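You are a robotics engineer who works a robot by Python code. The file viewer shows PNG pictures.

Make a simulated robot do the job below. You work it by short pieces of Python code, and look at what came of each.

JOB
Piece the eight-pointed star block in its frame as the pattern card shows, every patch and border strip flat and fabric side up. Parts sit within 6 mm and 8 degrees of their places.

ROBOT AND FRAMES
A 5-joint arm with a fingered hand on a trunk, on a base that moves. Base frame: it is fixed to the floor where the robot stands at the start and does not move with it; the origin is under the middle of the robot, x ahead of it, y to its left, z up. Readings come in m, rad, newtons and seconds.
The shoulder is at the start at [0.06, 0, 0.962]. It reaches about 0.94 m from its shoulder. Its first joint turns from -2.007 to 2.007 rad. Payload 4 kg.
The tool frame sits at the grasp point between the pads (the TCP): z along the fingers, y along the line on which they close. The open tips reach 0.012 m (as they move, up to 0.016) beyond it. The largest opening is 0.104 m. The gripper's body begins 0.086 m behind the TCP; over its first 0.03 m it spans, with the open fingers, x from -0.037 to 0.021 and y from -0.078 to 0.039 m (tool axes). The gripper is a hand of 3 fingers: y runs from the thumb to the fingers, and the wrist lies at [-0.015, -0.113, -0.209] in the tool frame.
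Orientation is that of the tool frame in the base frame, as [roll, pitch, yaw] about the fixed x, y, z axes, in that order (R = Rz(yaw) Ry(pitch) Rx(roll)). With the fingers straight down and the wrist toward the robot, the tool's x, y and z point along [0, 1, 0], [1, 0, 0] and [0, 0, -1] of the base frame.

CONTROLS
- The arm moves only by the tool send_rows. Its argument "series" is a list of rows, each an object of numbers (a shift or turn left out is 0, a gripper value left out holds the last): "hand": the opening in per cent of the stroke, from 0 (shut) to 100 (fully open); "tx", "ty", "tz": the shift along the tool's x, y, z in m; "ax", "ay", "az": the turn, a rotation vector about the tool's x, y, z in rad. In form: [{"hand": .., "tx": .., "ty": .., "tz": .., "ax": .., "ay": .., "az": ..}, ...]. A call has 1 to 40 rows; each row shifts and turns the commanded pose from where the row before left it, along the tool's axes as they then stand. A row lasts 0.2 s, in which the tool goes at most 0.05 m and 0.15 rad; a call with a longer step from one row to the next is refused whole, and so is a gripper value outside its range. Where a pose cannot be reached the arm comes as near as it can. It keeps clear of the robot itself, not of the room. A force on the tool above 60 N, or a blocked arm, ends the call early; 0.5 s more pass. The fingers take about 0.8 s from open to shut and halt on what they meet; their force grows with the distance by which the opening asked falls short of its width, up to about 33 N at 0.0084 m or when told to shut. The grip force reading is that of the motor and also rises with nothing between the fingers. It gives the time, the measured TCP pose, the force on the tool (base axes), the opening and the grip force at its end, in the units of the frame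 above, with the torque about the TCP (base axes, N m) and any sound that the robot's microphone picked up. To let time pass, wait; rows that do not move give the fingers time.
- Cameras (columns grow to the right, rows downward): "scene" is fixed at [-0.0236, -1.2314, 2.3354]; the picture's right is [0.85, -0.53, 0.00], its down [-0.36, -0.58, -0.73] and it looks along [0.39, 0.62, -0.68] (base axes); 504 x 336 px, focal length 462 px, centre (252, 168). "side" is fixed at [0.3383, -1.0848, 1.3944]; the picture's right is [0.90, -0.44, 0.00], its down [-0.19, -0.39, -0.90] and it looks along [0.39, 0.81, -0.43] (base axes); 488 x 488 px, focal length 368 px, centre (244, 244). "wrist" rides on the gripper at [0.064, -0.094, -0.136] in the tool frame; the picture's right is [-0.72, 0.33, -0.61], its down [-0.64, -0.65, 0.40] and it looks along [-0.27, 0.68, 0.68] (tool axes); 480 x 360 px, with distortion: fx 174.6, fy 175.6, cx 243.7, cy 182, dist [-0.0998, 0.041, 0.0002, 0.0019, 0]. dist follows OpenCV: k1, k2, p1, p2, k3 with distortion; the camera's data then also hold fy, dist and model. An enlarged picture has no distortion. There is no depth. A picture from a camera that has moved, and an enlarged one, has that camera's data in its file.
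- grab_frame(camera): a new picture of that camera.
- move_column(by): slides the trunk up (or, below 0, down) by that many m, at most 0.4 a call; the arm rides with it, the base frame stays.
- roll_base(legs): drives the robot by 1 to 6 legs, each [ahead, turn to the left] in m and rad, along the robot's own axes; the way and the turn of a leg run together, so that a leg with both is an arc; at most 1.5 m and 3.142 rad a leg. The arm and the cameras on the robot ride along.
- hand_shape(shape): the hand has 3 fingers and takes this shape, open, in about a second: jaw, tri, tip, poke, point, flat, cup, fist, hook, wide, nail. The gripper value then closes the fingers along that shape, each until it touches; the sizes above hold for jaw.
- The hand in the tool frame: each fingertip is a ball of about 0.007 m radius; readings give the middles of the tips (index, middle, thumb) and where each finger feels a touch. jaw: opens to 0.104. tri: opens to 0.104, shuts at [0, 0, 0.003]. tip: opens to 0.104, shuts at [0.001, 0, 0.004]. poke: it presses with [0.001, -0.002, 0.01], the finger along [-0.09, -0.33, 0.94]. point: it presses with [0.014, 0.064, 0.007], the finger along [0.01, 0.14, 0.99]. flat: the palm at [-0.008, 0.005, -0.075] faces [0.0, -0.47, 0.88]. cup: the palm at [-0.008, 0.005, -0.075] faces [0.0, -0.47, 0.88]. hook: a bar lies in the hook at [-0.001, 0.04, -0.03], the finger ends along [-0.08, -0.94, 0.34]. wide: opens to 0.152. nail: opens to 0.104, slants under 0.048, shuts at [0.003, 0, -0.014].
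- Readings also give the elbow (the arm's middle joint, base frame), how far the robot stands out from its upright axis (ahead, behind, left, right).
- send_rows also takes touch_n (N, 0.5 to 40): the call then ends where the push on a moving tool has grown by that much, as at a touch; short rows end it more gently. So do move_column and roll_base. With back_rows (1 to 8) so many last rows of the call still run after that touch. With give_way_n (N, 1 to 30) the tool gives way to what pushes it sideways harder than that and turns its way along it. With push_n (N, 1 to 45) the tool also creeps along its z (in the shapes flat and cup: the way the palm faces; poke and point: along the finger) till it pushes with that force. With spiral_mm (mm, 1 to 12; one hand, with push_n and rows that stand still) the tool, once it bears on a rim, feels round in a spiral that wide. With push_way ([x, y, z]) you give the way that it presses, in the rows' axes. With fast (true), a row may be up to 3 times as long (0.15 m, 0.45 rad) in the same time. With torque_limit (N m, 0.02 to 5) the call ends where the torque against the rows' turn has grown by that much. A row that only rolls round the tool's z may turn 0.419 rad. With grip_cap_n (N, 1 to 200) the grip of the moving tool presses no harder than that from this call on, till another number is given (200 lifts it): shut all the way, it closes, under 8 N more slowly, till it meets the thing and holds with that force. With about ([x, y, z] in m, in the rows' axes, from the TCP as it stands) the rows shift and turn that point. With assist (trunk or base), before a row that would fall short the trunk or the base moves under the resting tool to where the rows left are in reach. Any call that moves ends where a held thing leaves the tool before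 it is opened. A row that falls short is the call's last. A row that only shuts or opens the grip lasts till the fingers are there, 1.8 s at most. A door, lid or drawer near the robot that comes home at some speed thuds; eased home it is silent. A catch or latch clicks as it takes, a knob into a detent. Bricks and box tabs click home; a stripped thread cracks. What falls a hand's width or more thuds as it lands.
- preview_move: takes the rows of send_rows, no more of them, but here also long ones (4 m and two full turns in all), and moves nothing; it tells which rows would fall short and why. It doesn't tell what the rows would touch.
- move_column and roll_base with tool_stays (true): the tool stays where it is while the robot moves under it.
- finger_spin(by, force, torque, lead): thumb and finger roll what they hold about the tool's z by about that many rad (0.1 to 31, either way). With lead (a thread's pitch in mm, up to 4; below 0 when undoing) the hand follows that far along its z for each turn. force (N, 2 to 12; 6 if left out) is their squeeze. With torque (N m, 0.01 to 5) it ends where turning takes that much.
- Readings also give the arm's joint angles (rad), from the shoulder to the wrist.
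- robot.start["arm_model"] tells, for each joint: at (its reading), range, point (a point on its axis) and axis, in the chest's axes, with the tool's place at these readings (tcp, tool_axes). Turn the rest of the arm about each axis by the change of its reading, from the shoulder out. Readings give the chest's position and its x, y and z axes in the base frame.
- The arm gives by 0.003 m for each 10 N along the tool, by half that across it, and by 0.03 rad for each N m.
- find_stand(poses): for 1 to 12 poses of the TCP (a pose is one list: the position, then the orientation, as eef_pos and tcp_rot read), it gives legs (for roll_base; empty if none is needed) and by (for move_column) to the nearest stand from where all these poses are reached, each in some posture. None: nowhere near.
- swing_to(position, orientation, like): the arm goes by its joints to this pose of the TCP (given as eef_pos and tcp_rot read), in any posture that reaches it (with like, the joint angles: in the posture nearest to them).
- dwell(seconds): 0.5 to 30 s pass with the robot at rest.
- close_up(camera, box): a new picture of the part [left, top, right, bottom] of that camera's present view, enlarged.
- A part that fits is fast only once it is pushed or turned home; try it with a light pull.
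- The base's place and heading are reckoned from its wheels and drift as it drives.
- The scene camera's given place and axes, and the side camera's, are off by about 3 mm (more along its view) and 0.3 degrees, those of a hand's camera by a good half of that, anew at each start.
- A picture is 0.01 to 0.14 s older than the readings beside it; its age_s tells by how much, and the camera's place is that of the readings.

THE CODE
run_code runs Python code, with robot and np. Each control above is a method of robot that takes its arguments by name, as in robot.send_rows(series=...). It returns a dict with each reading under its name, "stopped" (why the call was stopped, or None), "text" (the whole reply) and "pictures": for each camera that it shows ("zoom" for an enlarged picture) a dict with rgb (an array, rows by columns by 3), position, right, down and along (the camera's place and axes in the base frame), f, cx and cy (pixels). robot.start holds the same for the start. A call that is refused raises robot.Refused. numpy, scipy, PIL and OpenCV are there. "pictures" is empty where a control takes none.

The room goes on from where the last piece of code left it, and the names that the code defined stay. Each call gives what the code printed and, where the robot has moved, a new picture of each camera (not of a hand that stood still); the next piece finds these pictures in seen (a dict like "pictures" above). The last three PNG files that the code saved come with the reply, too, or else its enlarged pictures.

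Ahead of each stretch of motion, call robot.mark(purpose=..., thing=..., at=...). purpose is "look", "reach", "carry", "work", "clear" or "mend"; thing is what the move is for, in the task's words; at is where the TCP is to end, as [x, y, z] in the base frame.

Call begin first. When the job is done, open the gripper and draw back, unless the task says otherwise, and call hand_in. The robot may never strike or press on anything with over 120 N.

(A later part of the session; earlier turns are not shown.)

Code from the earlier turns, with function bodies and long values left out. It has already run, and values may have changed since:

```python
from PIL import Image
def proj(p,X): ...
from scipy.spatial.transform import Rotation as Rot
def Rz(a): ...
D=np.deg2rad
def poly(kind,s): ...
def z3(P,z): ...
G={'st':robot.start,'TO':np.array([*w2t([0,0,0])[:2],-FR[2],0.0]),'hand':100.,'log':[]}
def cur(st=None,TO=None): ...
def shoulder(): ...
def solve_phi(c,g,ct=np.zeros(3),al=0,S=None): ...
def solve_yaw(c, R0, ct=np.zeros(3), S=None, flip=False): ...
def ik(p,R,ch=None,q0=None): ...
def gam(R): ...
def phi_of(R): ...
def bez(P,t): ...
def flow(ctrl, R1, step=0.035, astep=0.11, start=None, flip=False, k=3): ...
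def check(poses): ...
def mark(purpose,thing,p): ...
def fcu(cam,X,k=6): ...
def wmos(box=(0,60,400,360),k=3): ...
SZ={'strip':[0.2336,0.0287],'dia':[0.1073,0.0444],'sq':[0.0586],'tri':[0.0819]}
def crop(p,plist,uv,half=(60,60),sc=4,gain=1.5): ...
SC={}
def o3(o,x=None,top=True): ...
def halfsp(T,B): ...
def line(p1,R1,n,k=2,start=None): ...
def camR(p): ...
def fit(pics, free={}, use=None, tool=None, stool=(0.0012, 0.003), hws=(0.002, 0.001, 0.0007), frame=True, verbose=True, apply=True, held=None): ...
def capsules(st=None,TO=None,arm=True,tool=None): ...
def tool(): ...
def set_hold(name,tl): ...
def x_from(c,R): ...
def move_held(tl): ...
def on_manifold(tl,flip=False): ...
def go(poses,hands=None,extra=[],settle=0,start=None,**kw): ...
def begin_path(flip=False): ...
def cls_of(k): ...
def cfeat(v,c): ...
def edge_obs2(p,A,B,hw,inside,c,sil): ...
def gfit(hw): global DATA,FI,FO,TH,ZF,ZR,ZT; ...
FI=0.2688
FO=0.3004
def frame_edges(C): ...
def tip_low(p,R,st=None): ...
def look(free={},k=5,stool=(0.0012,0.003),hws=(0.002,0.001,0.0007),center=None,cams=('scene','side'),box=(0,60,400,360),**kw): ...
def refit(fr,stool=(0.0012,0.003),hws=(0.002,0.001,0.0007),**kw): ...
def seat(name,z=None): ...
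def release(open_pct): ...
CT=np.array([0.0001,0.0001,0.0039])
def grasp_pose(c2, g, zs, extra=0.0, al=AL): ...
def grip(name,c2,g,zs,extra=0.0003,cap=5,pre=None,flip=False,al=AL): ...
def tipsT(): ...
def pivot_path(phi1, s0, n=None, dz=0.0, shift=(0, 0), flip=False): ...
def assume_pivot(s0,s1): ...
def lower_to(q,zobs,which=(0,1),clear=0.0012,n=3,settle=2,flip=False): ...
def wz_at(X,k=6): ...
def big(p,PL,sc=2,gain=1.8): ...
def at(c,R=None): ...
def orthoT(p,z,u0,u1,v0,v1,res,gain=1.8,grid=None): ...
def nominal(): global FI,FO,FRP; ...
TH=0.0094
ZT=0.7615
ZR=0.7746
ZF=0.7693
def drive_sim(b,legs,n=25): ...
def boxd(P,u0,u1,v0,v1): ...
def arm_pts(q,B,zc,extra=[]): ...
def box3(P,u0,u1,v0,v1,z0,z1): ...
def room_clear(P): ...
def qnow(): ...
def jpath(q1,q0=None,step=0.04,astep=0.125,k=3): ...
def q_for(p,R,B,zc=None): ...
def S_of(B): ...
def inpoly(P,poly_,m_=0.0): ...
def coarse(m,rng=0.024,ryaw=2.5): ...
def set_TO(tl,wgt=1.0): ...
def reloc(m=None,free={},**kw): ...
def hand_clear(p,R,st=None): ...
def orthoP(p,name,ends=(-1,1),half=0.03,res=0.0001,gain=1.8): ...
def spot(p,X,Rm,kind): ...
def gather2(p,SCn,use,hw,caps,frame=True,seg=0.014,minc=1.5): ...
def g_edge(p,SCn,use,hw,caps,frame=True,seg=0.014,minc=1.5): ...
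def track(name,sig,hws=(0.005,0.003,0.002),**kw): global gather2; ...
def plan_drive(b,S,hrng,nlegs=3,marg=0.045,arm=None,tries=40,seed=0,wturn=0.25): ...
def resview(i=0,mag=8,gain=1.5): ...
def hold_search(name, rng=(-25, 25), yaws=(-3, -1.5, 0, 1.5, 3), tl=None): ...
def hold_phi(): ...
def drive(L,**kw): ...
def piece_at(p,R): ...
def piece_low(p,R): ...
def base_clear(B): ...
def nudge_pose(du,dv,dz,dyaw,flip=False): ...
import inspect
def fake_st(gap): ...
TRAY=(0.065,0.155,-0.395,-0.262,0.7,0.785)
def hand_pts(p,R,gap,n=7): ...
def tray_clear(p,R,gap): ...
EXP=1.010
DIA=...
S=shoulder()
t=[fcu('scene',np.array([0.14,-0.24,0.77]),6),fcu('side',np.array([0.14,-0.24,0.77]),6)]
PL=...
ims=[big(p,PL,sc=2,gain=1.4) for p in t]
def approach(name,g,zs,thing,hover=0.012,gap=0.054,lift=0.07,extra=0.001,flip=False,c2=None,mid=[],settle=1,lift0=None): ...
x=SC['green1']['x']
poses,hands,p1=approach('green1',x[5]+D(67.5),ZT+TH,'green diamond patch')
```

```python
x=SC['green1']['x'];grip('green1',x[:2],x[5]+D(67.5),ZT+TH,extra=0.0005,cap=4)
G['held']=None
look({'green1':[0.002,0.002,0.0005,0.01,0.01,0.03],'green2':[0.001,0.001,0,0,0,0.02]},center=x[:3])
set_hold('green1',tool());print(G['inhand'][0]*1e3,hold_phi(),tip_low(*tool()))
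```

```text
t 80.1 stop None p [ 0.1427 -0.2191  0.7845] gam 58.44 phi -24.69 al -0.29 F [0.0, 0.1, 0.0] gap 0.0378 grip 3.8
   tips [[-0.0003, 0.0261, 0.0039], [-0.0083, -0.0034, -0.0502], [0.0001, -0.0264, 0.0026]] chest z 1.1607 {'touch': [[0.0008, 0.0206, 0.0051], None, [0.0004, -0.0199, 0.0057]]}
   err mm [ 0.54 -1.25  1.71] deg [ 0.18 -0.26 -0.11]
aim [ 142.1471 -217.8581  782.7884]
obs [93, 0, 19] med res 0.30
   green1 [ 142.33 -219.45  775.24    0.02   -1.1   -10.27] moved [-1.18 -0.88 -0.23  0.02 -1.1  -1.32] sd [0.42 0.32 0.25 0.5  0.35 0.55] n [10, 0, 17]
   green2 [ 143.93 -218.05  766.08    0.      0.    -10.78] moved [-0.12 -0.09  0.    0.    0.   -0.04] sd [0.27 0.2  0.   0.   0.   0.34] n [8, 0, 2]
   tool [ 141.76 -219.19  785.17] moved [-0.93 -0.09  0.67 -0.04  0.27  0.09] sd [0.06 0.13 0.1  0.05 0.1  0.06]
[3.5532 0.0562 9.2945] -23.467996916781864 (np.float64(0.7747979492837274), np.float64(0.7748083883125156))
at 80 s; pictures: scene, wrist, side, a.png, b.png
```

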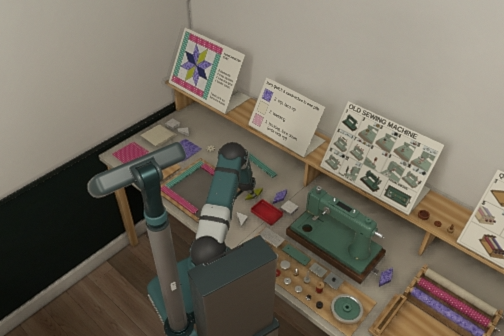

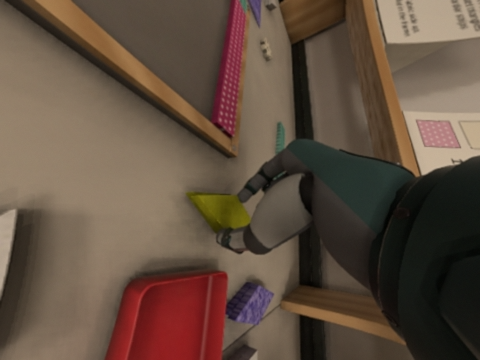

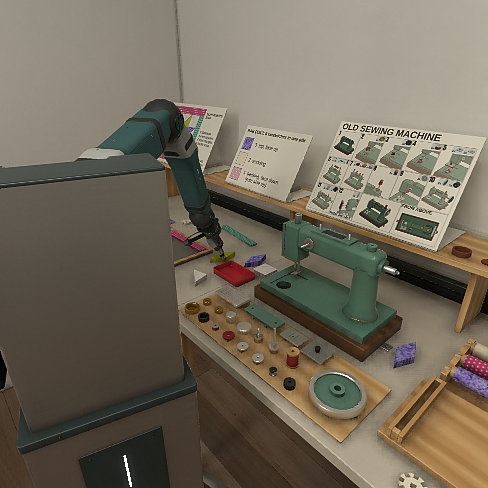

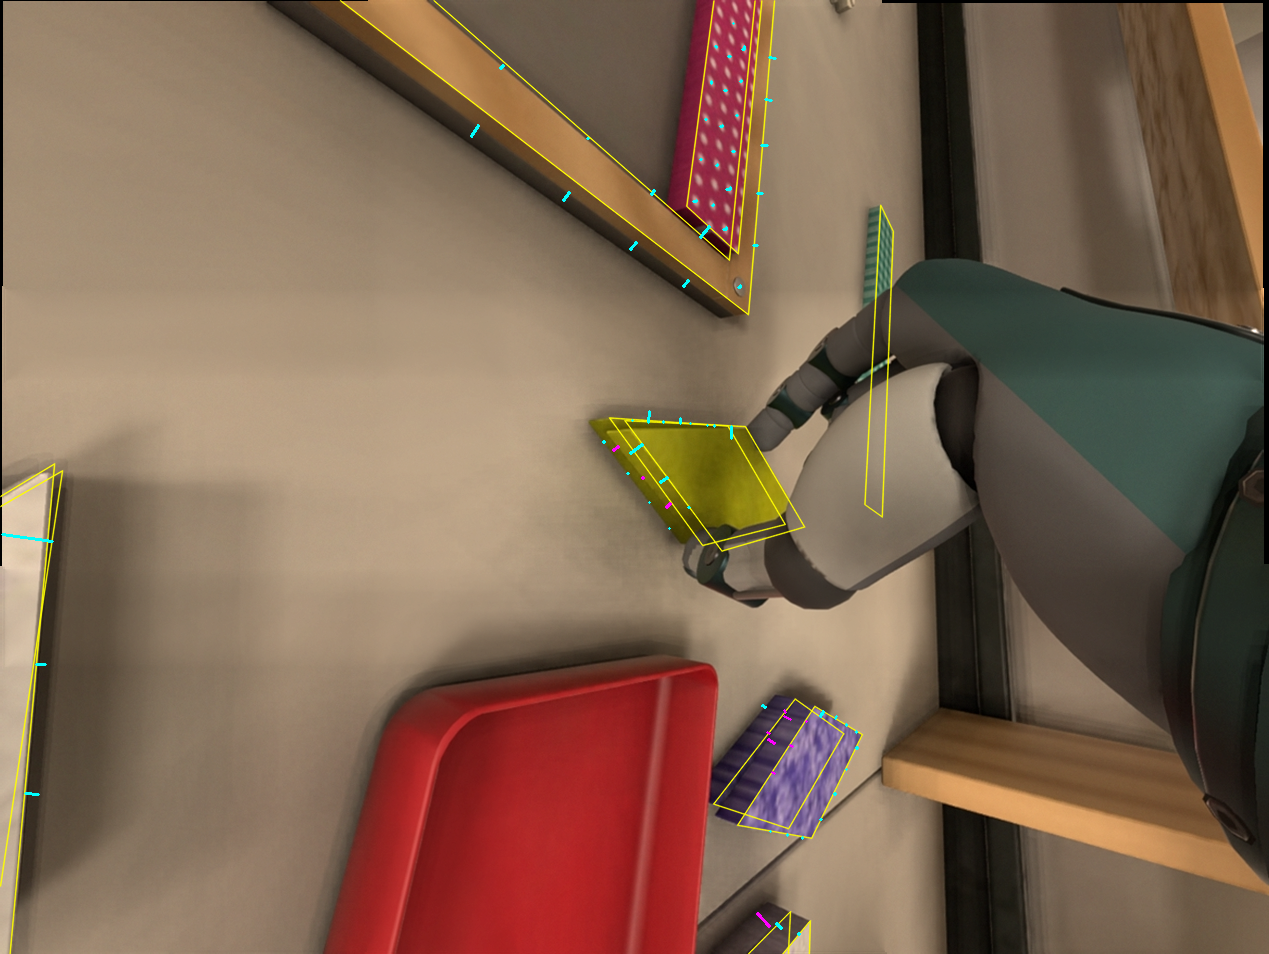

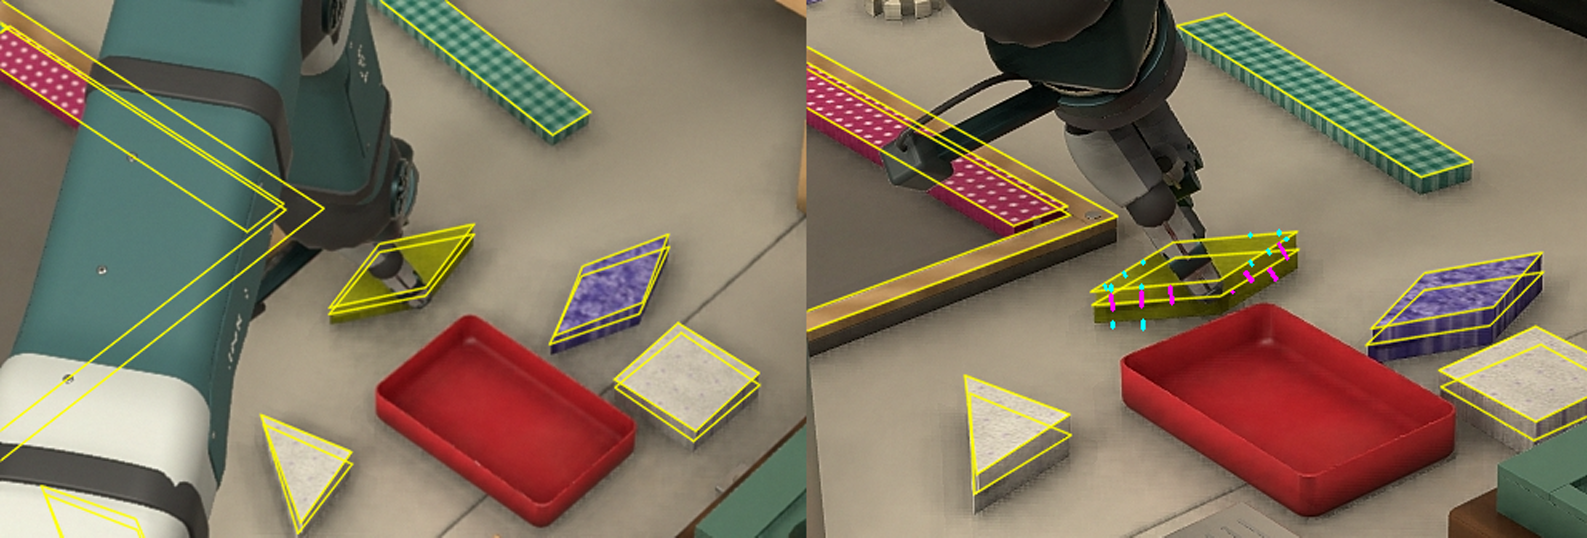

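```python
G['held']=None
SC['green1']['x'][:]=[0.1425,-0.2205,0.7756,0,0,D(-8.5)]
refit({'green1':[0.002,0.002,0.0002,0.003,0.003,0.03]},hws=(0.001,0.0007,0.0005))
z=wz_at(SC['green1']['x'][:3],k=5)
Image.fromarray(big(z,[o3(SC['green1'])],sc=2,gain=2.0)).save('a.png')
p=fcu('side',SC['green1']['x'][:3],6);Image.fromarray(crop(p,[o3(SC['green1'])],proj(p,SC['green1']['x'][:3])[0],half=(110,70),sc=5,gain=2)).save('b.png')
```

```text
obs [92, 0, 18] med res 0.26
   green1 [ 142.94 -220.05  775.67    0.02   -0.03   -8.46] moved [ 0.44  0.45  0.07  0.02 -0.03  0.04] sd [0.35 0.21 0.15 0.17 0.16 0.34] n [10, 0, 18]
   tool [ 141.74 -219.17  785.14] moved [-0.96 -0.06  0.64 -0.03  0.25  0.07] sd [0.06 0.08 0.09 0.05 0.1  0.04]
at 80 s; pictures: a.png, b.png
```

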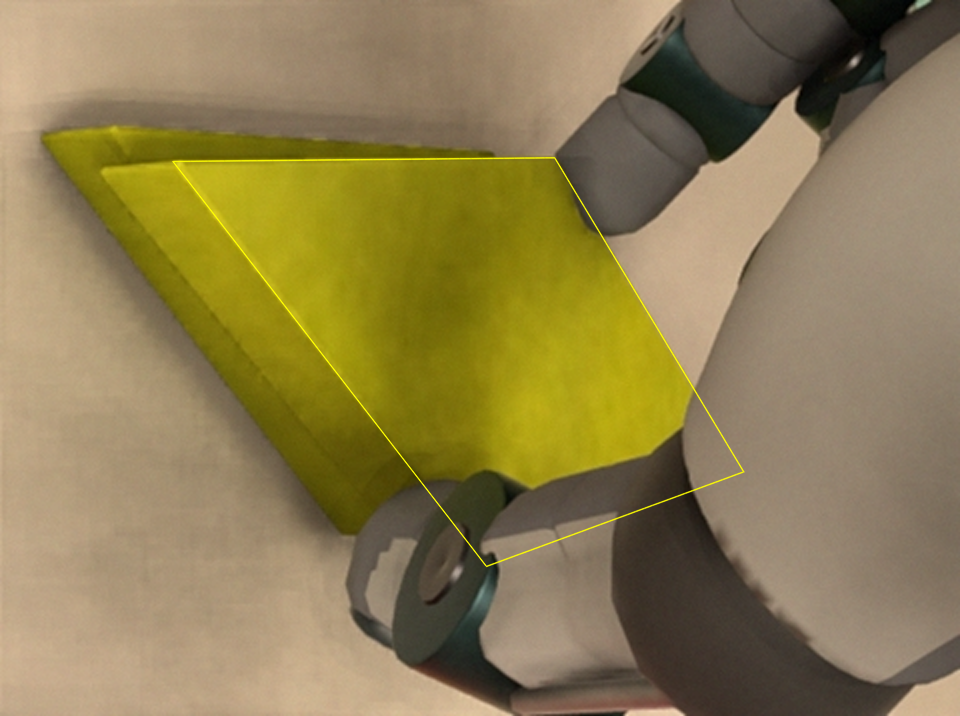

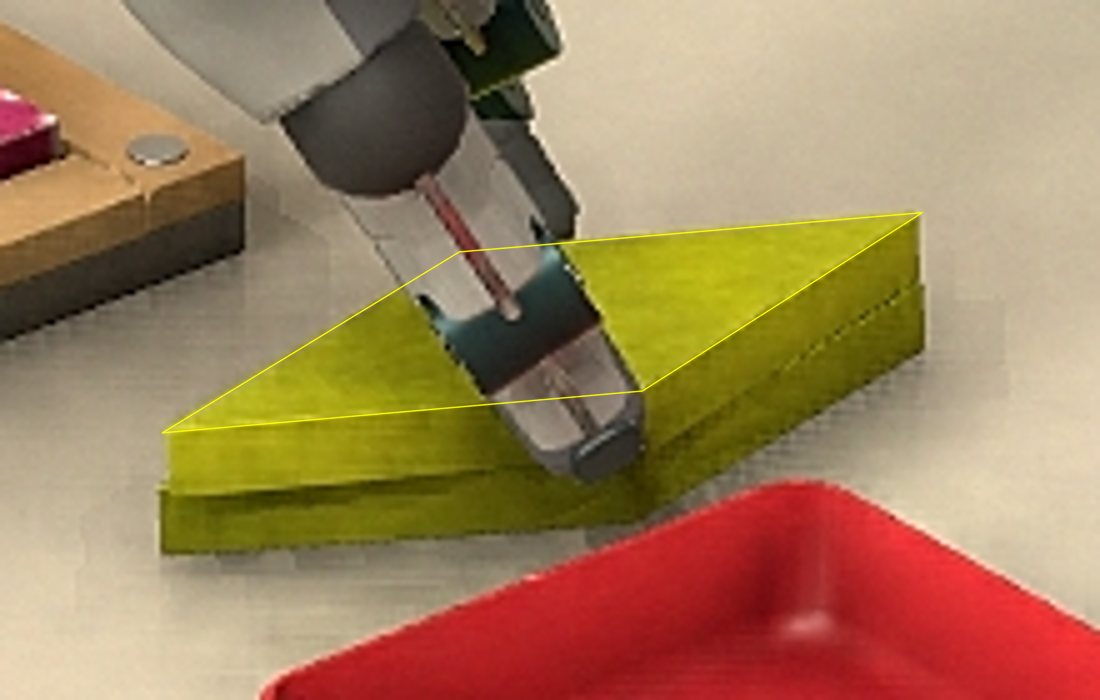

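```python
set_hold('green1',tool());print(G['inhand'][0]*1e3,hold_phi());ih0=G['inhand']
s0=begin_path();q=DIA[-22.5];mark('carry',G['thing'],grasp_pose(q[:2],D(45),ZF)[0])
go(line(*solve_yaw(s0[0]+[0,0.001,0.012],s0[1]),2,start=s0),settle=1)
def lookh(name,sig=(0.0012,0.0012,0.0012,0.04,0.04,0.02),free={},**kw):
    # picture while holding: first place the hand, then fit the piece from its pose in the hand
    ih=G['inhand'];ok=SC[name]['ok'];SC[name]['ok']=False
    look({},center=SC[name]['x'][:3],**kw);SC[name]['ok']=True
    G['held']=name;G['inhand']=ih;move_held(tool());G['held']=None
    refit({name:list(sig),**free},hws=(0.002,0.001,0.0006),tool=tool());set_hold(name,tool())
    d=Rot.from_matrix(G['inhand'][1]@ih[1].T).as_rotvec()
    print('   in hand',np.round(G['inhand'][0]*1e3,2),'change',np.round((G['inhand'][0]-ih[0])*1e3,2),np.round(np.rad2deg(d),2),'hold_phi %.1f'%hold_phi(),'tips low',np.round(tip_low(*tool()),4),'piece low',np.round(o3(SC[name],top=False)[:,2],4))
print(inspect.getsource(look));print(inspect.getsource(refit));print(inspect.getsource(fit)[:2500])
```

```text
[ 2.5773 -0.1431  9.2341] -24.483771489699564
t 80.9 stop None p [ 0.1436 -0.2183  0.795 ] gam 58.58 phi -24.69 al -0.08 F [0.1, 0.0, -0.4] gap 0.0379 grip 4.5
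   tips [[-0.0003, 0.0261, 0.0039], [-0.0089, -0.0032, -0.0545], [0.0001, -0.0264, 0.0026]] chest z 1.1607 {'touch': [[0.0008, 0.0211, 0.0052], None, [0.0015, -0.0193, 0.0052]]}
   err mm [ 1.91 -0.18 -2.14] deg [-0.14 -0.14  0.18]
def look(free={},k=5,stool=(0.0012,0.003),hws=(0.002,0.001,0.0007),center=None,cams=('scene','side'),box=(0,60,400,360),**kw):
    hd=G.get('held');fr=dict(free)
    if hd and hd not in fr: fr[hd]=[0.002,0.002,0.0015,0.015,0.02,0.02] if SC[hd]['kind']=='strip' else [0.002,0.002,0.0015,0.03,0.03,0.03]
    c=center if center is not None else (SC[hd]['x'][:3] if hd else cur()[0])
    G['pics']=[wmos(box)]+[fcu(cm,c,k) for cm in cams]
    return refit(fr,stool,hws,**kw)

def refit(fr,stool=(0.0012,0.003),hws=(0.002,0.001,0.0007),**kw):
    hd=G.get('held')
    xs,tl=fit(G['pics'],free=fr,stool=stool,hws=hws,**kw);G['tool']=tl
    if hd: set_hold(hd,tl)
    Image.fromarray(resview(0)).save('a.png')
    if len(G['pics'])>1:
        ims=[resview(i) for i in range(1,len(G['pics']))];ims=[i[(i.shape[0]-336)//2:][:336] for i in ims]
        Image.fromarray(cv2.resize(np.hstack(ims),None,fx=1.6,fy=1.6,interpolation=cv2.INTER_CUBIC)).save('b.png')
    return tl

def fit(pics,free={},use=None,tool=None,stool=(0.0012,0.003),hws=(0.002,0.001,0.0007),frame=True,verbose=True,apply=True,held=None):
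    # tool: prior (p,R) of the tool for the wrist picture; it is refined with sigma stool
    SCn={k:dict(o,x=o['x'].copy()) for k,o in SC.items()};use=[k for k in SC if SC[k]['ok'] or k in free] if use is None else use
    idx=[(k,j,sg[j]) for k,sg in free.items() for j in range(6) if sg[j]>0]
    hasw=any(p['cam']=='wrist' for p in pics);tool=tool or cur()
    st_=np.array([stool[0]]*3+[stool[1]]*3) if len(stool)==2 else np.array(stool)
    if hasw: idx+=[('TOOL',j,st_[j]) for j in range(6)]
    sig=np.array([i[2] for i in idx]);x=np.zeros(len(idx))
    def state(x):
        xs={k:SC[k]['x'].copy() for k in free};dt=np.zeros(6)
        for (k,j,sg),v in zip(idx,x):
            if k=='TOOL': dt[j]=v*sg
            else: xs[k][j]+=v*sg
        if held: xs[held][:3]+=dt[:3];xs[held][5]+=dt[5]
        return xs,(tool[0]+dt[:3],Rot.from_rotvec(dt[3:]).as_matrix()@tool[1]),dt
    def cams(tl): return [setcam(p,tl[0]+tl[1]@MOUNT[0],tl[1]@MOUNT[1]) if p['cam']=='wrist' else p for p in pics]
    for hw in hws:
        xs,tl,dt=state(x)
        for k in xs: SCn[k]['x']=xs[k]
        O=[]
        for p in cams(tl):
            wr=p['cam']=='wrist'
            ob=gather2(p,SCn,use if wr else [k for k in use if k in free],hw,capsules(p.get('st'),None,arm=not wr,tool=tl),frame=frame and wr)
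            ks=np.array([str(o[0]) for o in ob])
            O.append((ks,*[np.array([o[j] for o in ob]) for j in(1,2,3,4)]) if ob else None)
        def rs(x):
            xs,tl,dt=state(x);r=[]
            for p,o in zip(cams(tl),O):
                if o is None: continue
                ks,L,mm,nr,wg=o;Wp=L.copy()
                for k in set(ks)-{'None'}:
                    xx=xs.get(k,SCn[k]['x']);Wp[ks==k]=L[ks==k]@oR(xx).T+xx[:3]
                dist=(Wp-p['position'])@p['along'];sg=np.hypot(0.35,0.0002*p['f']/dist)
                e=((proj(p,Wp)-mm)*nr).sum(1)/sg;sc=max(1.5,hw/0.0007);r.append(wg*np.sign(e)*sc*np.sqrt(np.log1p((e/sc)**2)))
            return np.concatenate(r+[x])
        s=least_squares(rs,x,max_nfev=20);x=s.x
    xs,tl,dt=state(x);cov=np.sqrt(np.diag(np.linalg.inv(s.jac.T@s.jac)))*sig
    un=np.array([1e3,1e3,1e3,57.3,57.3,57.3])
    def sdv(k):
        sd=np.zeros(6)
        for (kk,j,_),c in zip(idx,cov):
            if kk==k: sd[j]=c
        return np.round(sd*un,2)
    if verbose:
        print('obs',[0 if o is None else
at 81 s; pictures: scene, wrist, side
```

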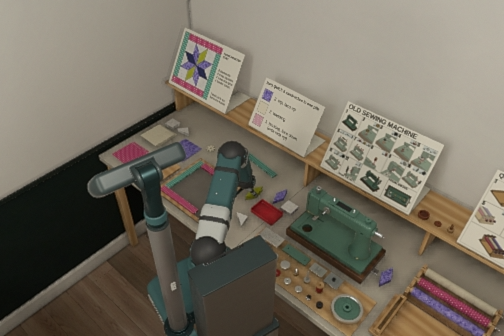

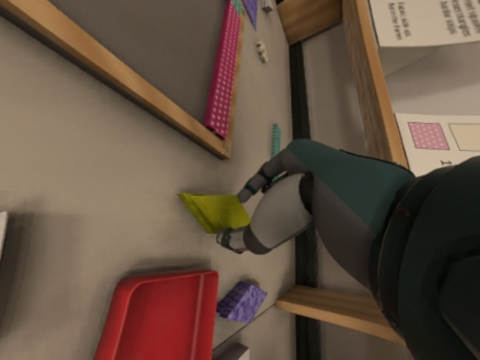

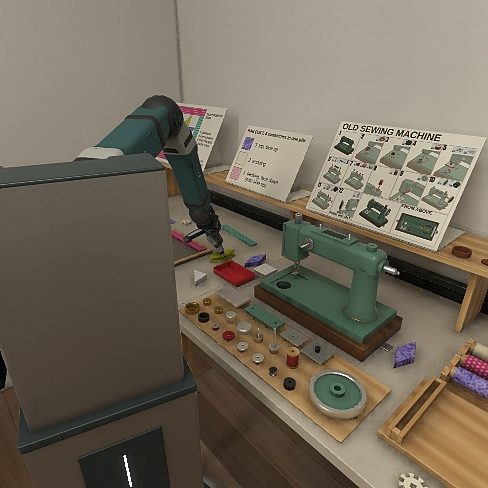

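```python
def lookh(name,sig=(0.001,0.001,0.001,0.03,0.03,0.02),free={},k=5,cams=('scene','side'),box=(0,60,400,360),new=True,hws=(0.0015,0.001,0.0006)):
    # picture while holding: first place the hand, then fit the piece from its pose in the hand
    ih=G['inhand'];G['held']=name
    if new: G['pics']=[wmos(box)]+[fcu(cm,SC[name]['x'][:3],k) for cm in cams]
    xs,tl=fit(G['pics'],free={},use=[k for k in SC if SC[k]['ok'] and k!=name],verbose=False);move_held(tl)
    refit({name:list(sig),**free},stool=(0.0003,0.001),hws=hws,tool=tl)
    d=Rot.from_matrix(G['inhand'][1]@ih[1].T).as_rotvec()
    print('   reading-vision',np.round((cur()[0]-tool()[0])*1e3,2),'in hand',np.round(G['inhand'][0]*1e3,2),'change',np.round((G['inhand'][0]-ih[0])*1e3,2),np.round(np.rad2deg(d),2),'hold_phi %.1f'%hold_phi(),'\n   tips low',np.round(tip_low(*tool()),4),'piece low',np.round(o3(SC[name],top=False)[:,2],4))
lookh('green1')
z=wz_at(SC['green1']['x'][:3],k=5)
Image.fromarray(big(z,[o3(SC['green1'])],sc=2,gain=2.0)).save('a.png')
```

```text
obs [97, 0, 17] med res 0.31
   green1 [ 143.17 -219.42  786.06   -0.33    0.07   -8.47] moved [-0.2  -0.07 -0.11 -0.25 -0.08 -0.05] sd [0.35 0.24 0.22 0.76 0.37 0.5 ] n [10, 0, 17]
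   tool [ 142.2  -218.47  795.66] moved [ 0.   -0.    0.02 -0.01  0.03  0.  ] sd [0.07 0.07 0.07 0.03 0.05 0.03]
   reading-vision [ 1.45  0.12 -0.66] in hand [ 2.75 -0.3   9.3 ] change [ 0.18 -0.15  0.06] [ 0.18 -0.2  -0.03] hold_phi -24.3 
   tips low [0.7852 0.7854] piece low [0.7813 0.7812 0.7814 0.7815]
at 81 s; pictures: b.png, a.png
```

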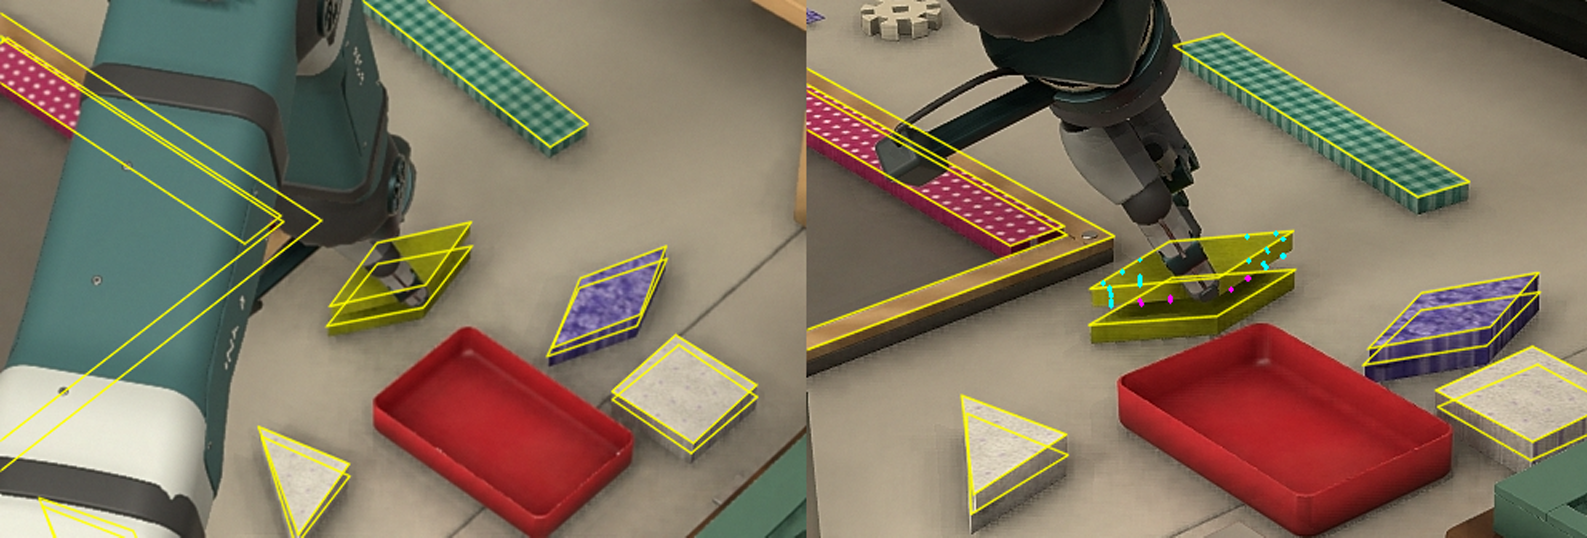

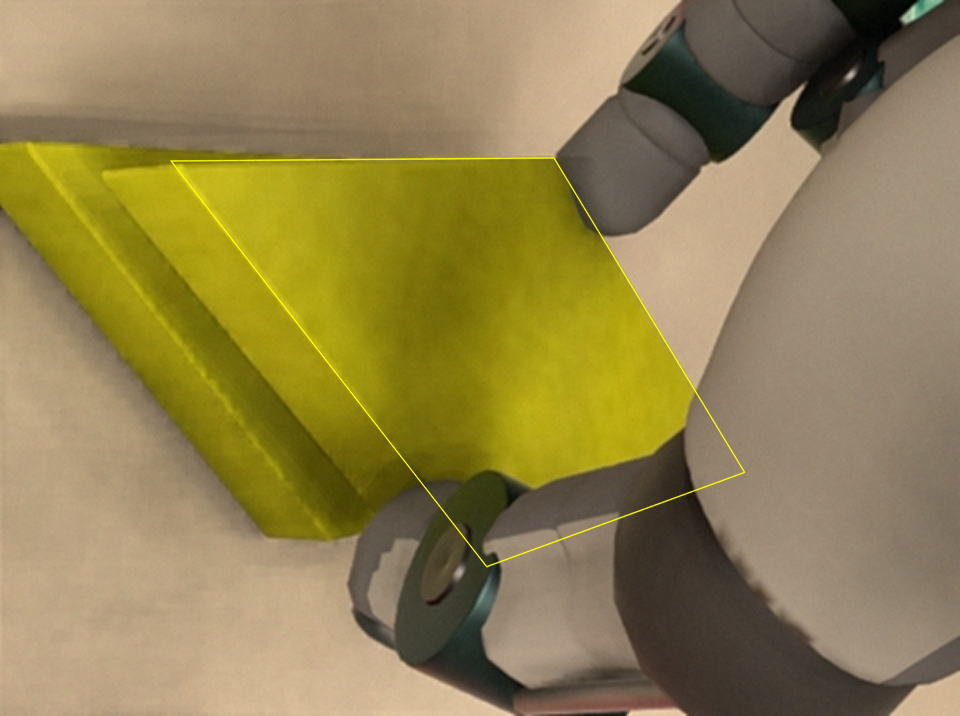

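```python
def pinch_in_piece():
    t,Rp=G['inhand'];return Rp.T@(CT-t),Rp.T@[0,1,0]
def hinge_pose(q,tau,dz=0.0,shift=(0,0),flip=False,zs=None,S=None):
    # piece over its place q, tilted by tau about the pinch line; its lowest corner where it lies in the end, dz above the floor
    cl,yl=pinch_in_piece();ax=np.array([yl[0],yl[1],0]);ax/=np.linalg.norm(ax);o=SC[G['held']]
    B=z3(poly(o['kind'],SZ[o['kind']]),-TH/2);R0=Rz(q[2]);R=R0@Rot.from_rotvec(ax*tau).as_matrix()
    h=(B@R.T)[:,2];low=B[h<h.min()+1e-3*abs(tau)+1e-9].mean(0)
    P=R0@low+[q[0]+shift[0],q[1]+shift[1],0];P[2]=(ZF if zs is None else zs)+dz;cen=P-R@low
    c=cen+R@cl;y=R@yl;g=np.arctan2(y[1],y[0])
    p,Rt,ph=solve_phi(c,g,CT,0,S)
    return p,Rt,x_from(cen,R)
def dense_flow(ctrl,R1,start,flip=False,n=80,a0=0.0,a1=1.0):
    p0,R0=start;P=[p0]+list(ctrl);S=shoulder()
    g0=-R0[2];g1=-R1[2];ax=np.cross(g1,g0);an=np.arccos(np.clip(g0@g1,-1,1));ax=ax/max(np.linalg.norm(ax),1e-12)
    ts=np.linspace(0,1,n+1);ps=[bez(P,t) for t in ts];L=np.r_[0,np.cumsum(np.linalg.norm(np.diff(ps,axis=0),axis=1))];fr=L/max(L[-1],1e-9)
    w=np.clip((fr-a0)/(a1-a0),0,1);w=0.5*w+0.5*w*w*(3-2*w)
    return [solve_yaw(p,R0@Rot.from_rotvec(ax*an*f).as_matrix(),S=S,flip=flip) for p,f in zip(ps,w)]
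def timed(dense,vmax,acc=0.012,astep=0.11,vend=0.002):
    # dense poses with a step limit each -> poses 0.2 s apart
    P=np.array([x[0] for x in dense]);dl=np.linalg.norm(np.diff(P,axis=0),axis=1);da=np.array([Rot.from_matrix(a[1].T@b[1]).magnitude() for a,b in zip(dense[:-1],dense[1:])])
    ds=np.maximum(np.maximum(dl,da*0.035/astep),1e-7);v=np.array(vmax,float)*np.ones(len(dense));v[0]=0.003;v[-1]=vend
    for i in range(1,len(v)): v[i]=min(v[i],np.sqrt(v[i-1]**2+2*acc*ds[i-1]))
    for i in range(len(v)-2,-1,-1): v[i]=min(v[i],np.sqrt(v[i+1]**2+2*acc*0.6*ds[i]))
    T=np.r_[0,np.cumsum(2*ds/(v[:-1]+v[1:]))];n=int(np.ceil(T[-1]));out=[]
    for t in np.arange(1,n+1)/n*T[-1]:
        f=np.interp(t,T,np.arange(len(T)));i=min(int(f),len(dense)-2);f-=i;a,b=dense[i],dense[i+1]
        out.append((a[0]+(b[0]-a[0])*f,a[1]@Rot.from_rotvec(Rot.from_matrix(a[1].T@b[1]).as_rotvec()*f).as_matrix()))
    return out
def first_tilt(q,flip=False):
    tau=0
    for _ in range(4): tau=phi_of(hinge_pose(q,tau)[1])-D(hold_phi())
    return tau
def piece_gap(x,name,skip=()):
    # least distance from the held piece's edges to placed pieces and the rim
    o=SC[name];T,B=o3(o,x),o3(o,x,False);E=[]
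    for A in(T,B): E+=[A[i]+(A[(i+1)%len(A)]-A[i])*np.linspace(0,1,25)[:,None] for i in range(len(A))]
    E+=[T[i]+(B[i]-T[i])*np.linspace(0,1,5)[:,None] for i in range(len(T))];E=np.vstack(E);best=(1,None)
    for k,oo in SC.items():
        if k==name or k in skip or np.linalg.norm(oo['x'][:2]-x[:2])>0.22: continue
        N,d_=halfsp(o3(oo),o3(oo,top=False));s=(E@N.T-d_).max(1).min()
        if s<best[0]: best=(s,k)
    m=np.abs(E[:,:2]).max(1);s=np.maximum.reduce([FI/2-m,m-FO/2,E[:,2]-ZR]).min()
    if s<best[0]: best=(s,'rim')
    s=box3(E,*TRAY).min()
    if s<best[0]: best=(s,'tray')
    return best
q=DIA[-22.5];t0=first_tilt(q);print(np.rad2deg(t0))
sh=-0.002*np.array([np.cos(q[2]),np.sin(q[2])])
arc=[hinge_pose(q,tau,0,sh*(1+tau/t0)) for tau in np.linspace(t0,D(1.5),15)]
for a in arc[::2]: print(np.round(a[0]*1e3,1),np.rad2deg([gam(a[1]),phi_of(a[1])]).round(1),piece_gap(a[2],'green1'))
s0=begin_path();df=dense_flow([s0[0]+[0,0,0.04],arc[0][0]+[0,0,0.06],arc[0][0]],arc[0][1],s0)
print(min(piece_gap(piece_at(*x),'green1') for x in df[3:]))
dn=df+[a[:2] for a in arc[1:]];poses=timed(dn,[0.035]*(len(df)-1)+[0.007]*len(arc));check(poses);print(np.round([x[0]*1e3 for x in poses],1))
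```

```text
24.77316475690293
[ 54.1 -26.1 803.5] [44.4  0.7] (np.float64(0.0028980500070985155), 'pink1')
[ 53.1 -25.  801.1] [44.4  0.8] (np.float64(0.00300166673253649), 'pink1')
[ 52.3 -24.  798.7] [44.4  0.8] (np.float64(0.003113392504164078), 'pink1')
[ 51.6 -23.1 796.1] [44.5  0.9] (np.float64(0.003232016627629425), 'pink1')
[ 50.9 -22.3 793.5] [44.5  0.9] (np.float64(0.003356305186933764), 'pink1')
[ 50.4 -21.6 790.8] [44.5  1. ] (np.float64(0.0034850051981135666), 'pink1')
[ 50.  -21.1 788. ] [44.5  1. ] (np.float64(0.003616848827110747), 'pink1')
[ 49.7 -20.6 785.2] [44.5  1. ] (np.float64(0.003750557657631756), 'pink1')
(np.float64(0.002901629605709277), 'pink1')
n 13 bad [] q_end [0.4949 1.1875 1.3003 0.0077 0.0298] wrist dist 0.53 0.598
[[ 141.  -215.9  803.7]
 [ 134.4 -201.5  815.9]
 [ 122.3 -175.1  826.9]
 [ 108.4 -144.7  834.1]
 [  94.2 -113.7  837.7]
 [  80.   -82.7  837.7]
 [  67.7  -55.8  833.1]
 [  58.9  -36.7  824. ]
 [  54.7  -27.4  811.7]
 [  53.7  -25.7  802.7]
 [  51.7  -23.3  796.6]
 [  50.3  -21.5  790.2]
 [  49.7  -20.6  785.2]]
at 81 s; pictures: none, as the robot has not moved
```

```python
mark('carry',G['thing'],hinge_pose(q,0)[0]);xe=arc[-1][2].copy();cl,yl=pinch_in_piece()
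go(poses,settle=1)
def settle_model(name,cl,yl,zs=None):
    # the piece after hinging: pinch point and axis kept, lowest corner on the floor (or flat on it)
    p,R=tool();c=p+R@CT;y=R[:,1];o=SC[name];B=z3(poly(o['kind'],SZ[o['kind']]),-TH/2);zs=ZF if zs is None else zs
    ax=np.array([yl[0],yl[1],0]);ax/=np.linalg.norm(ax);yaw=np.arctan2(y[1],y[0])-np.arctan2(yl[1],yl[0]);t0=phi_of(R)-D(hold_phi())
    for tau in np.linspace(t0,0,200):
        Rp=Rz(yaw)@Rot.from_rotvec(ax*tau).as_matrix();cen=c-Rp@cl
        if (B@Rp.T+cen)[:,2].min()>=zs-1e-5: break
    if tau==0: cen[2]=max(cen[2],zs+TH/2)
    o['x']=x_from(cen,Rp);set_hold(name,(p,R));print('tilt now %.1f'%np.rad2deg(tau))
def look_laid(name,cl,yl,sig=(0.0015,0.0015,0.001,0.03,0.03,0.03),box=(0,0,400,360),free={},cams=('scene','side')):
    G['pics']=[wmos(box)]+[fcu(cm,SC[name]['x'][:3],5) for cm in cams]
    xs,tl=fit(G['pics'],free={},use=[k for k in SC if SC[k]['ok'] and k!=name],verbose=False);G['tool']=tl
    settle_model(name,cl,yl);lookh(name,sig,new=False,hws=(0.0025,0.0015,0.001,0.0006),free=free)
look_laid('green1',cl,yl);print(q*[1e3,1e3,57.3])
```

```text
t 84.1 stop None p [ 0.0512 -0.0201  0.7882] gam 44.96 phi 0.52 al -0.21 F [0.3, -1.2, 8.2] gap 0.0317 grip 3.5
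   tips [[0.0005, 0.0195, 0.0035], [-0.0089, -0.0032, -0.0545], [0.001, -0.0218, 0.0012]] chest z 1.1612 {'touch': [[-0.0006, 0.0198, 0.0096], None, [0.0, -0.0219, 0.0087]]}
   err mm [1.48 0.5  3.01] deg [-0.22 -0.51  0.44]
tilt now 4.5
obs [209, 0, 0] med res 0.23
   green1 [ 50.96 -21.76 778.02   1.96   4.62 -21.92] moved [ 1.44 -1.24  0.09  0.19  0.46  0.11] sd [0.95 0.44 0.96 1.69 1.61 0.77] n [5, 0, 0]
   tool [ 50.3  -20.92 787.8 ] moved [ 0.   -0.01 -0.    0.    0.01  0.  ] sd [0.06 0.06 0.05 0.02 0.03 0.02]
   reading-vision [0.9  0.81 0.4 ] in hand [-1.19 -0.14  9.77] change [-1.89  0.14 -0.12] [-0.    0.49 -0.11] hold_phi -4.3 
   tips low [0.7773 0.7787] piece low [0.769  0.7741 0.7777 0.7726]
[ 51.0136 -21.1305 -22.5017]
at 84 s; pictures: scene, wrist, side, a.png, b.png
```

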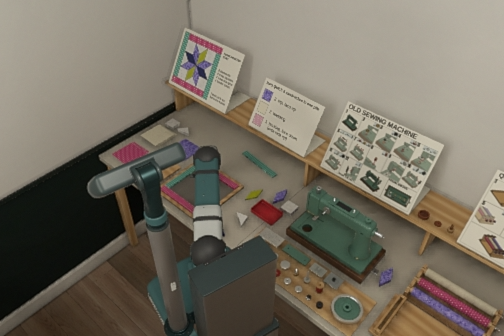

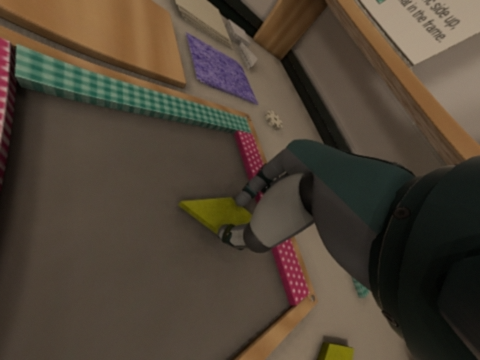

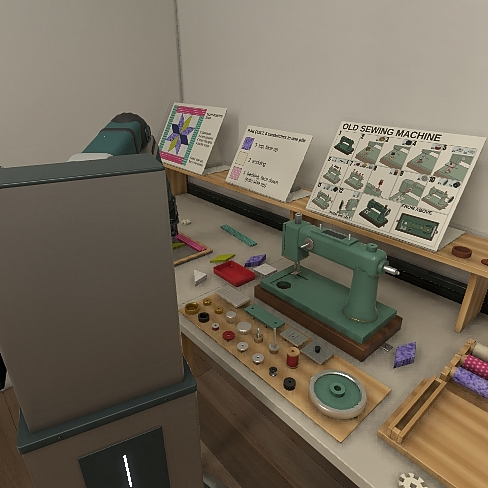

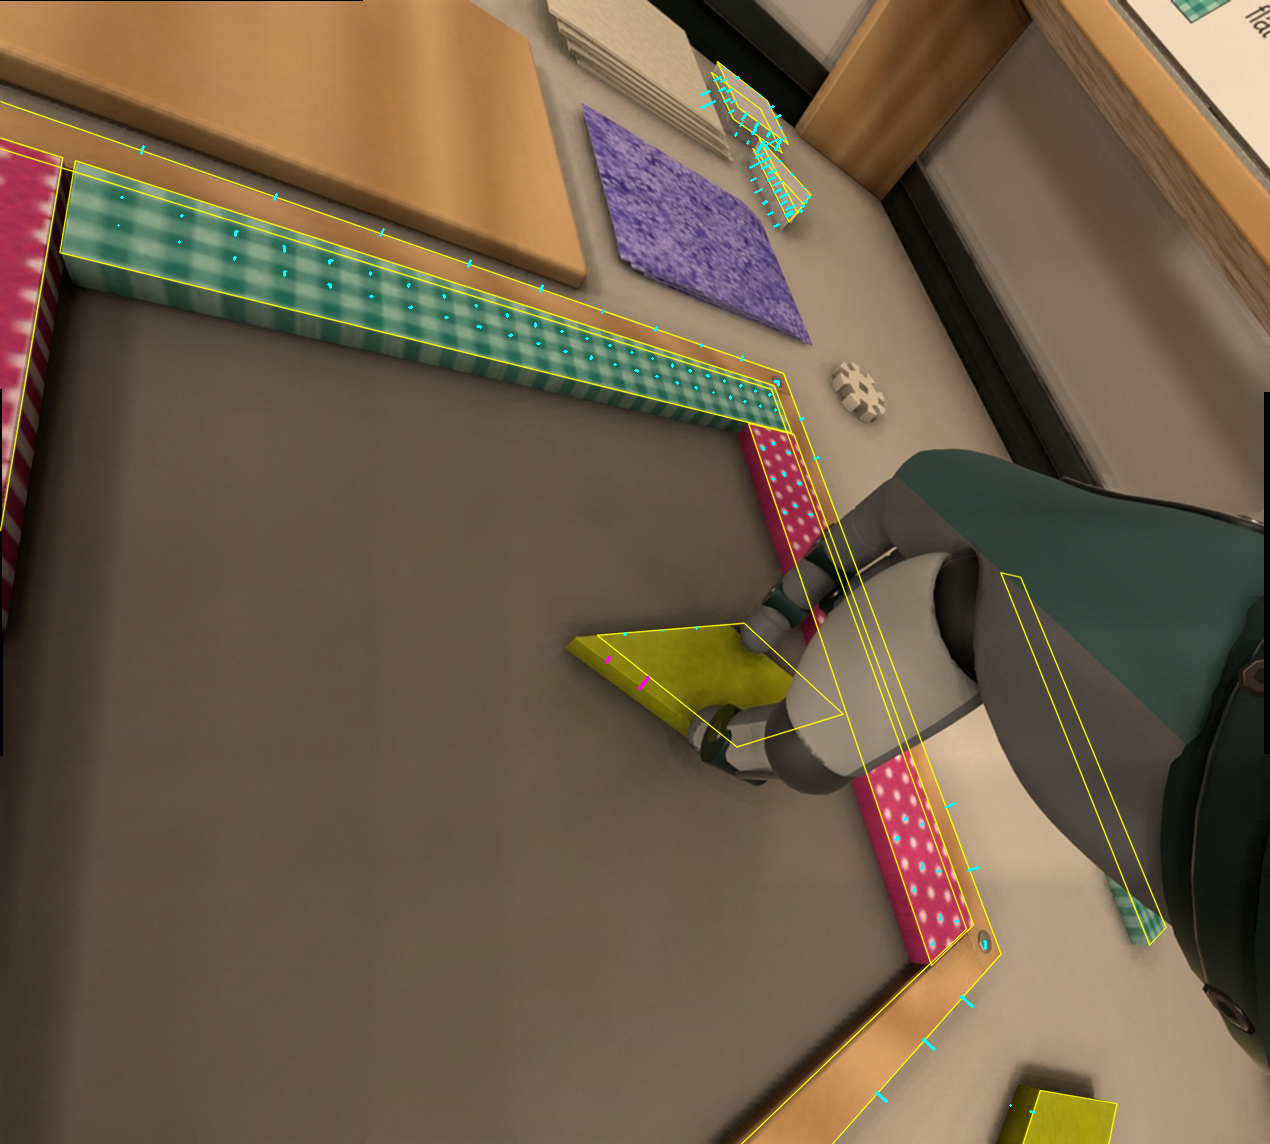

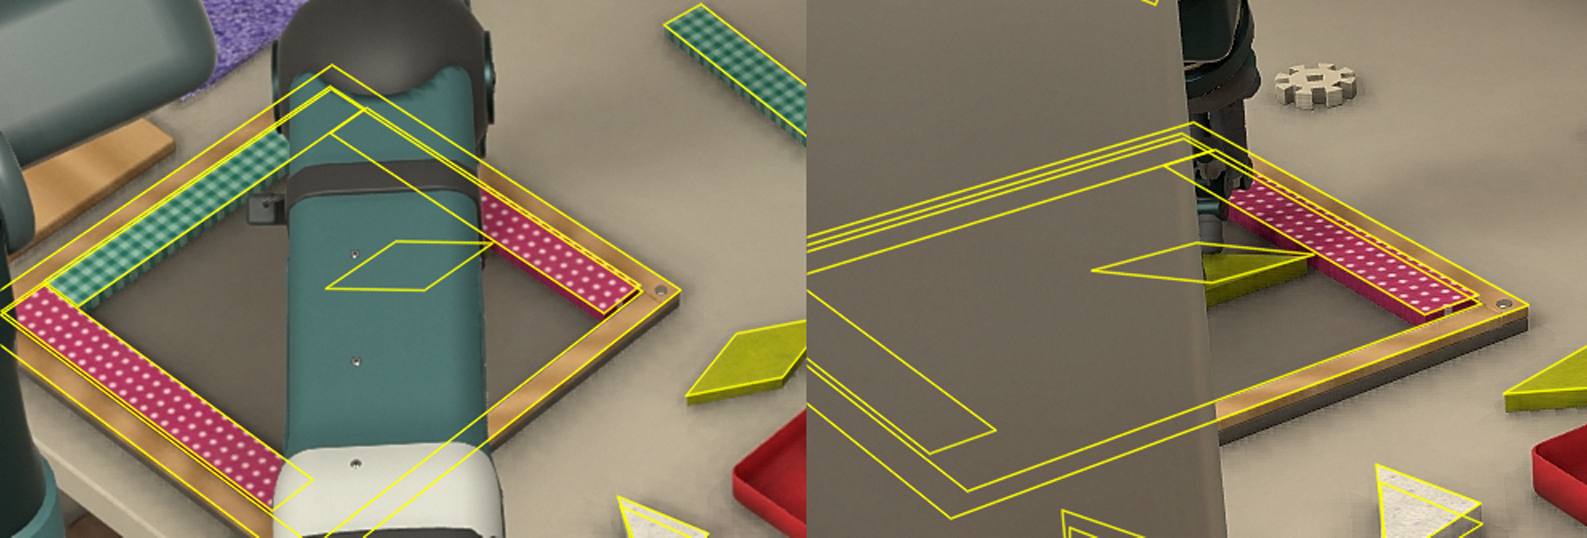

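```python
G['held']=None;SC['green1']['x'][:]=[0.050,-0.0215,ZF+TH/2,0,0,D(-22)]
refit({'green1':[0.003,0.003,0.0001,0.001,0.001,0.05]},hws=(0.003,0.002,0.001,0.0006),tool=tool())
z=wz_at(SC['green1']['x'][:3],k=5)
Image.fromarray(big(z,[o3(SC['green1']),o3(SC['green1'],top=False)],sc=2,gain=2.0)).save('a.png')
p=fcu('side',SC['green1']['x'][:3],6);Image.fromarray(crop(p,[o3(SC['green1'])],proj(p,SC['green1']['x'][:3])[0]+[40,0],half=(110,70),sc=5,gain=2)).save('b.png')
print(tipsT())
```

```text
obs [214, 0, 0] med res 0.24
   green1 [ 47.84 -20.4  774.     0.    -0.   -22.97] moved [-2.16  1.1  -0.    0.   -0.   -0.97] sd [0.28 0.2  0.1  0.06 0.06 0.39] n [10, 0, 0]
   tool [ 50.31 -20.93 787.8 ] moved [ 0.01 -0.01  0.    0.    0.01  0.  ] sd [0.07 0.07 0.06 0.02 0.03 0.02]
[[ 0.0637 -0.0068  0.7843]
 [ 0.0548 -0.03    0.8422]
 [ 0.0342 -0.0356  0.7866]]
at 84 s; pictures: a.png, b.png
```

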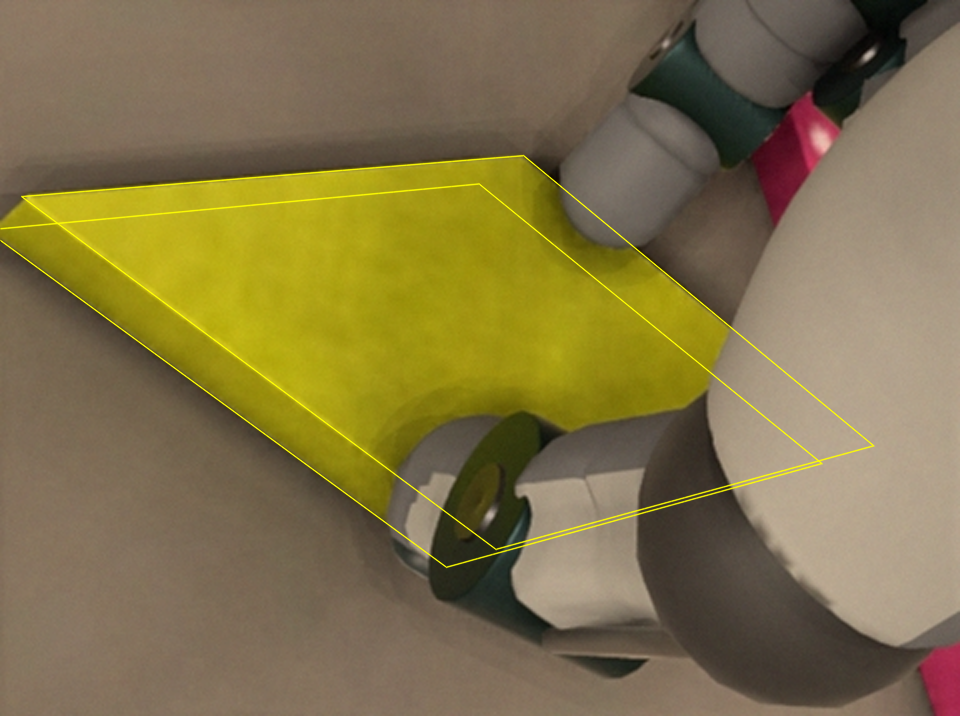

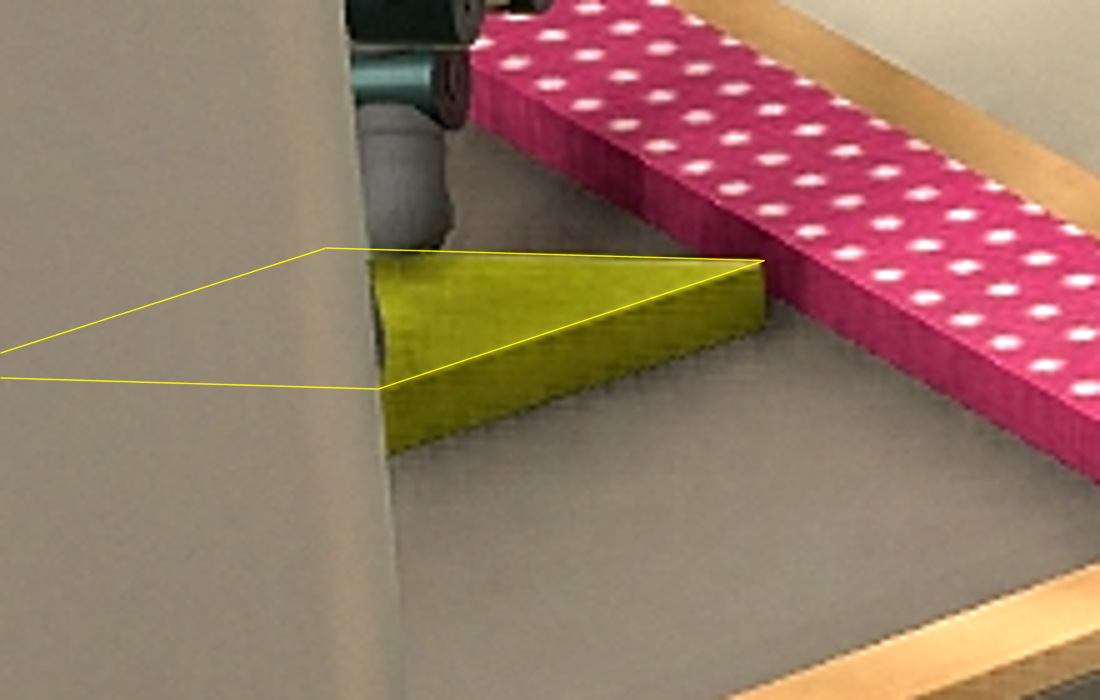

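```python
x=SC['green1']['x'];d_=q[:2]-x[:2]
s0,(p1,R1)=nudge_pose(d_[0]*1.15,d_[1]*1.15,0.0,0.0);mark('work',G['thing'],p1)
go(line(p1,R1,2,start=s0),settle=1)
x[:2]+=d_*0.5
look({'green1':[0.003,0.003,0.0001,0.001,0.001,0.05]},hws=(0.003,0.002,0.001,0.0006),box=(0,0,400,360),cams=())
z=wz_at(SC['green1']['x'][:3],k=4)
Image.fromarray(big(z,[o3(SC['green1']),o3(SC['green1'],top=False)],sc=2,gain=2.0)).save('a.png');print(q*[1e3,1e3,57.3])
```

```text
t 85.0 stop None p [ 0.0524 -0.0196  0.7873] gam 44.96 phi 0.46 al -0.26 F [-3.0, -1.1, 9.1] gap 0.0325 grip 3.7
   tips [[0.0017, 0.0175, 0.0032], [-0.0089, -0.0032, -0.0545], [0.001, -0.0218, 0.0012]] chest z 1.1612 {'touch': [[-0.0004, 0.018, 0.0095], None, [-0.0002, -0.0217, 0.0088]]}
   err mm [-1.56  2.13 -0.5 ] deg [ 0.06 -0.18  0.14]
obs [215] med res 0.24
   green1 [ 48.03 -20.42 774.     0.    -0.   -22.97] moved [-1.4   0.35 -0.    0.   -0.   -0.  ] sd [0.28 0.2  0.1  0.06 0.06 0.39] n [10]
   tool [ 52.07 -20.36 787.6 ] moved [-0.32 -0.74  0.3   0.11  0.17  0.01] sd [0.07 0.07 0.06 0.02 0.03 0.02]
[ 51.0136 -21.1305 -22.5017]
at 85 s; pictures: scene, wrist, side, a.png
```

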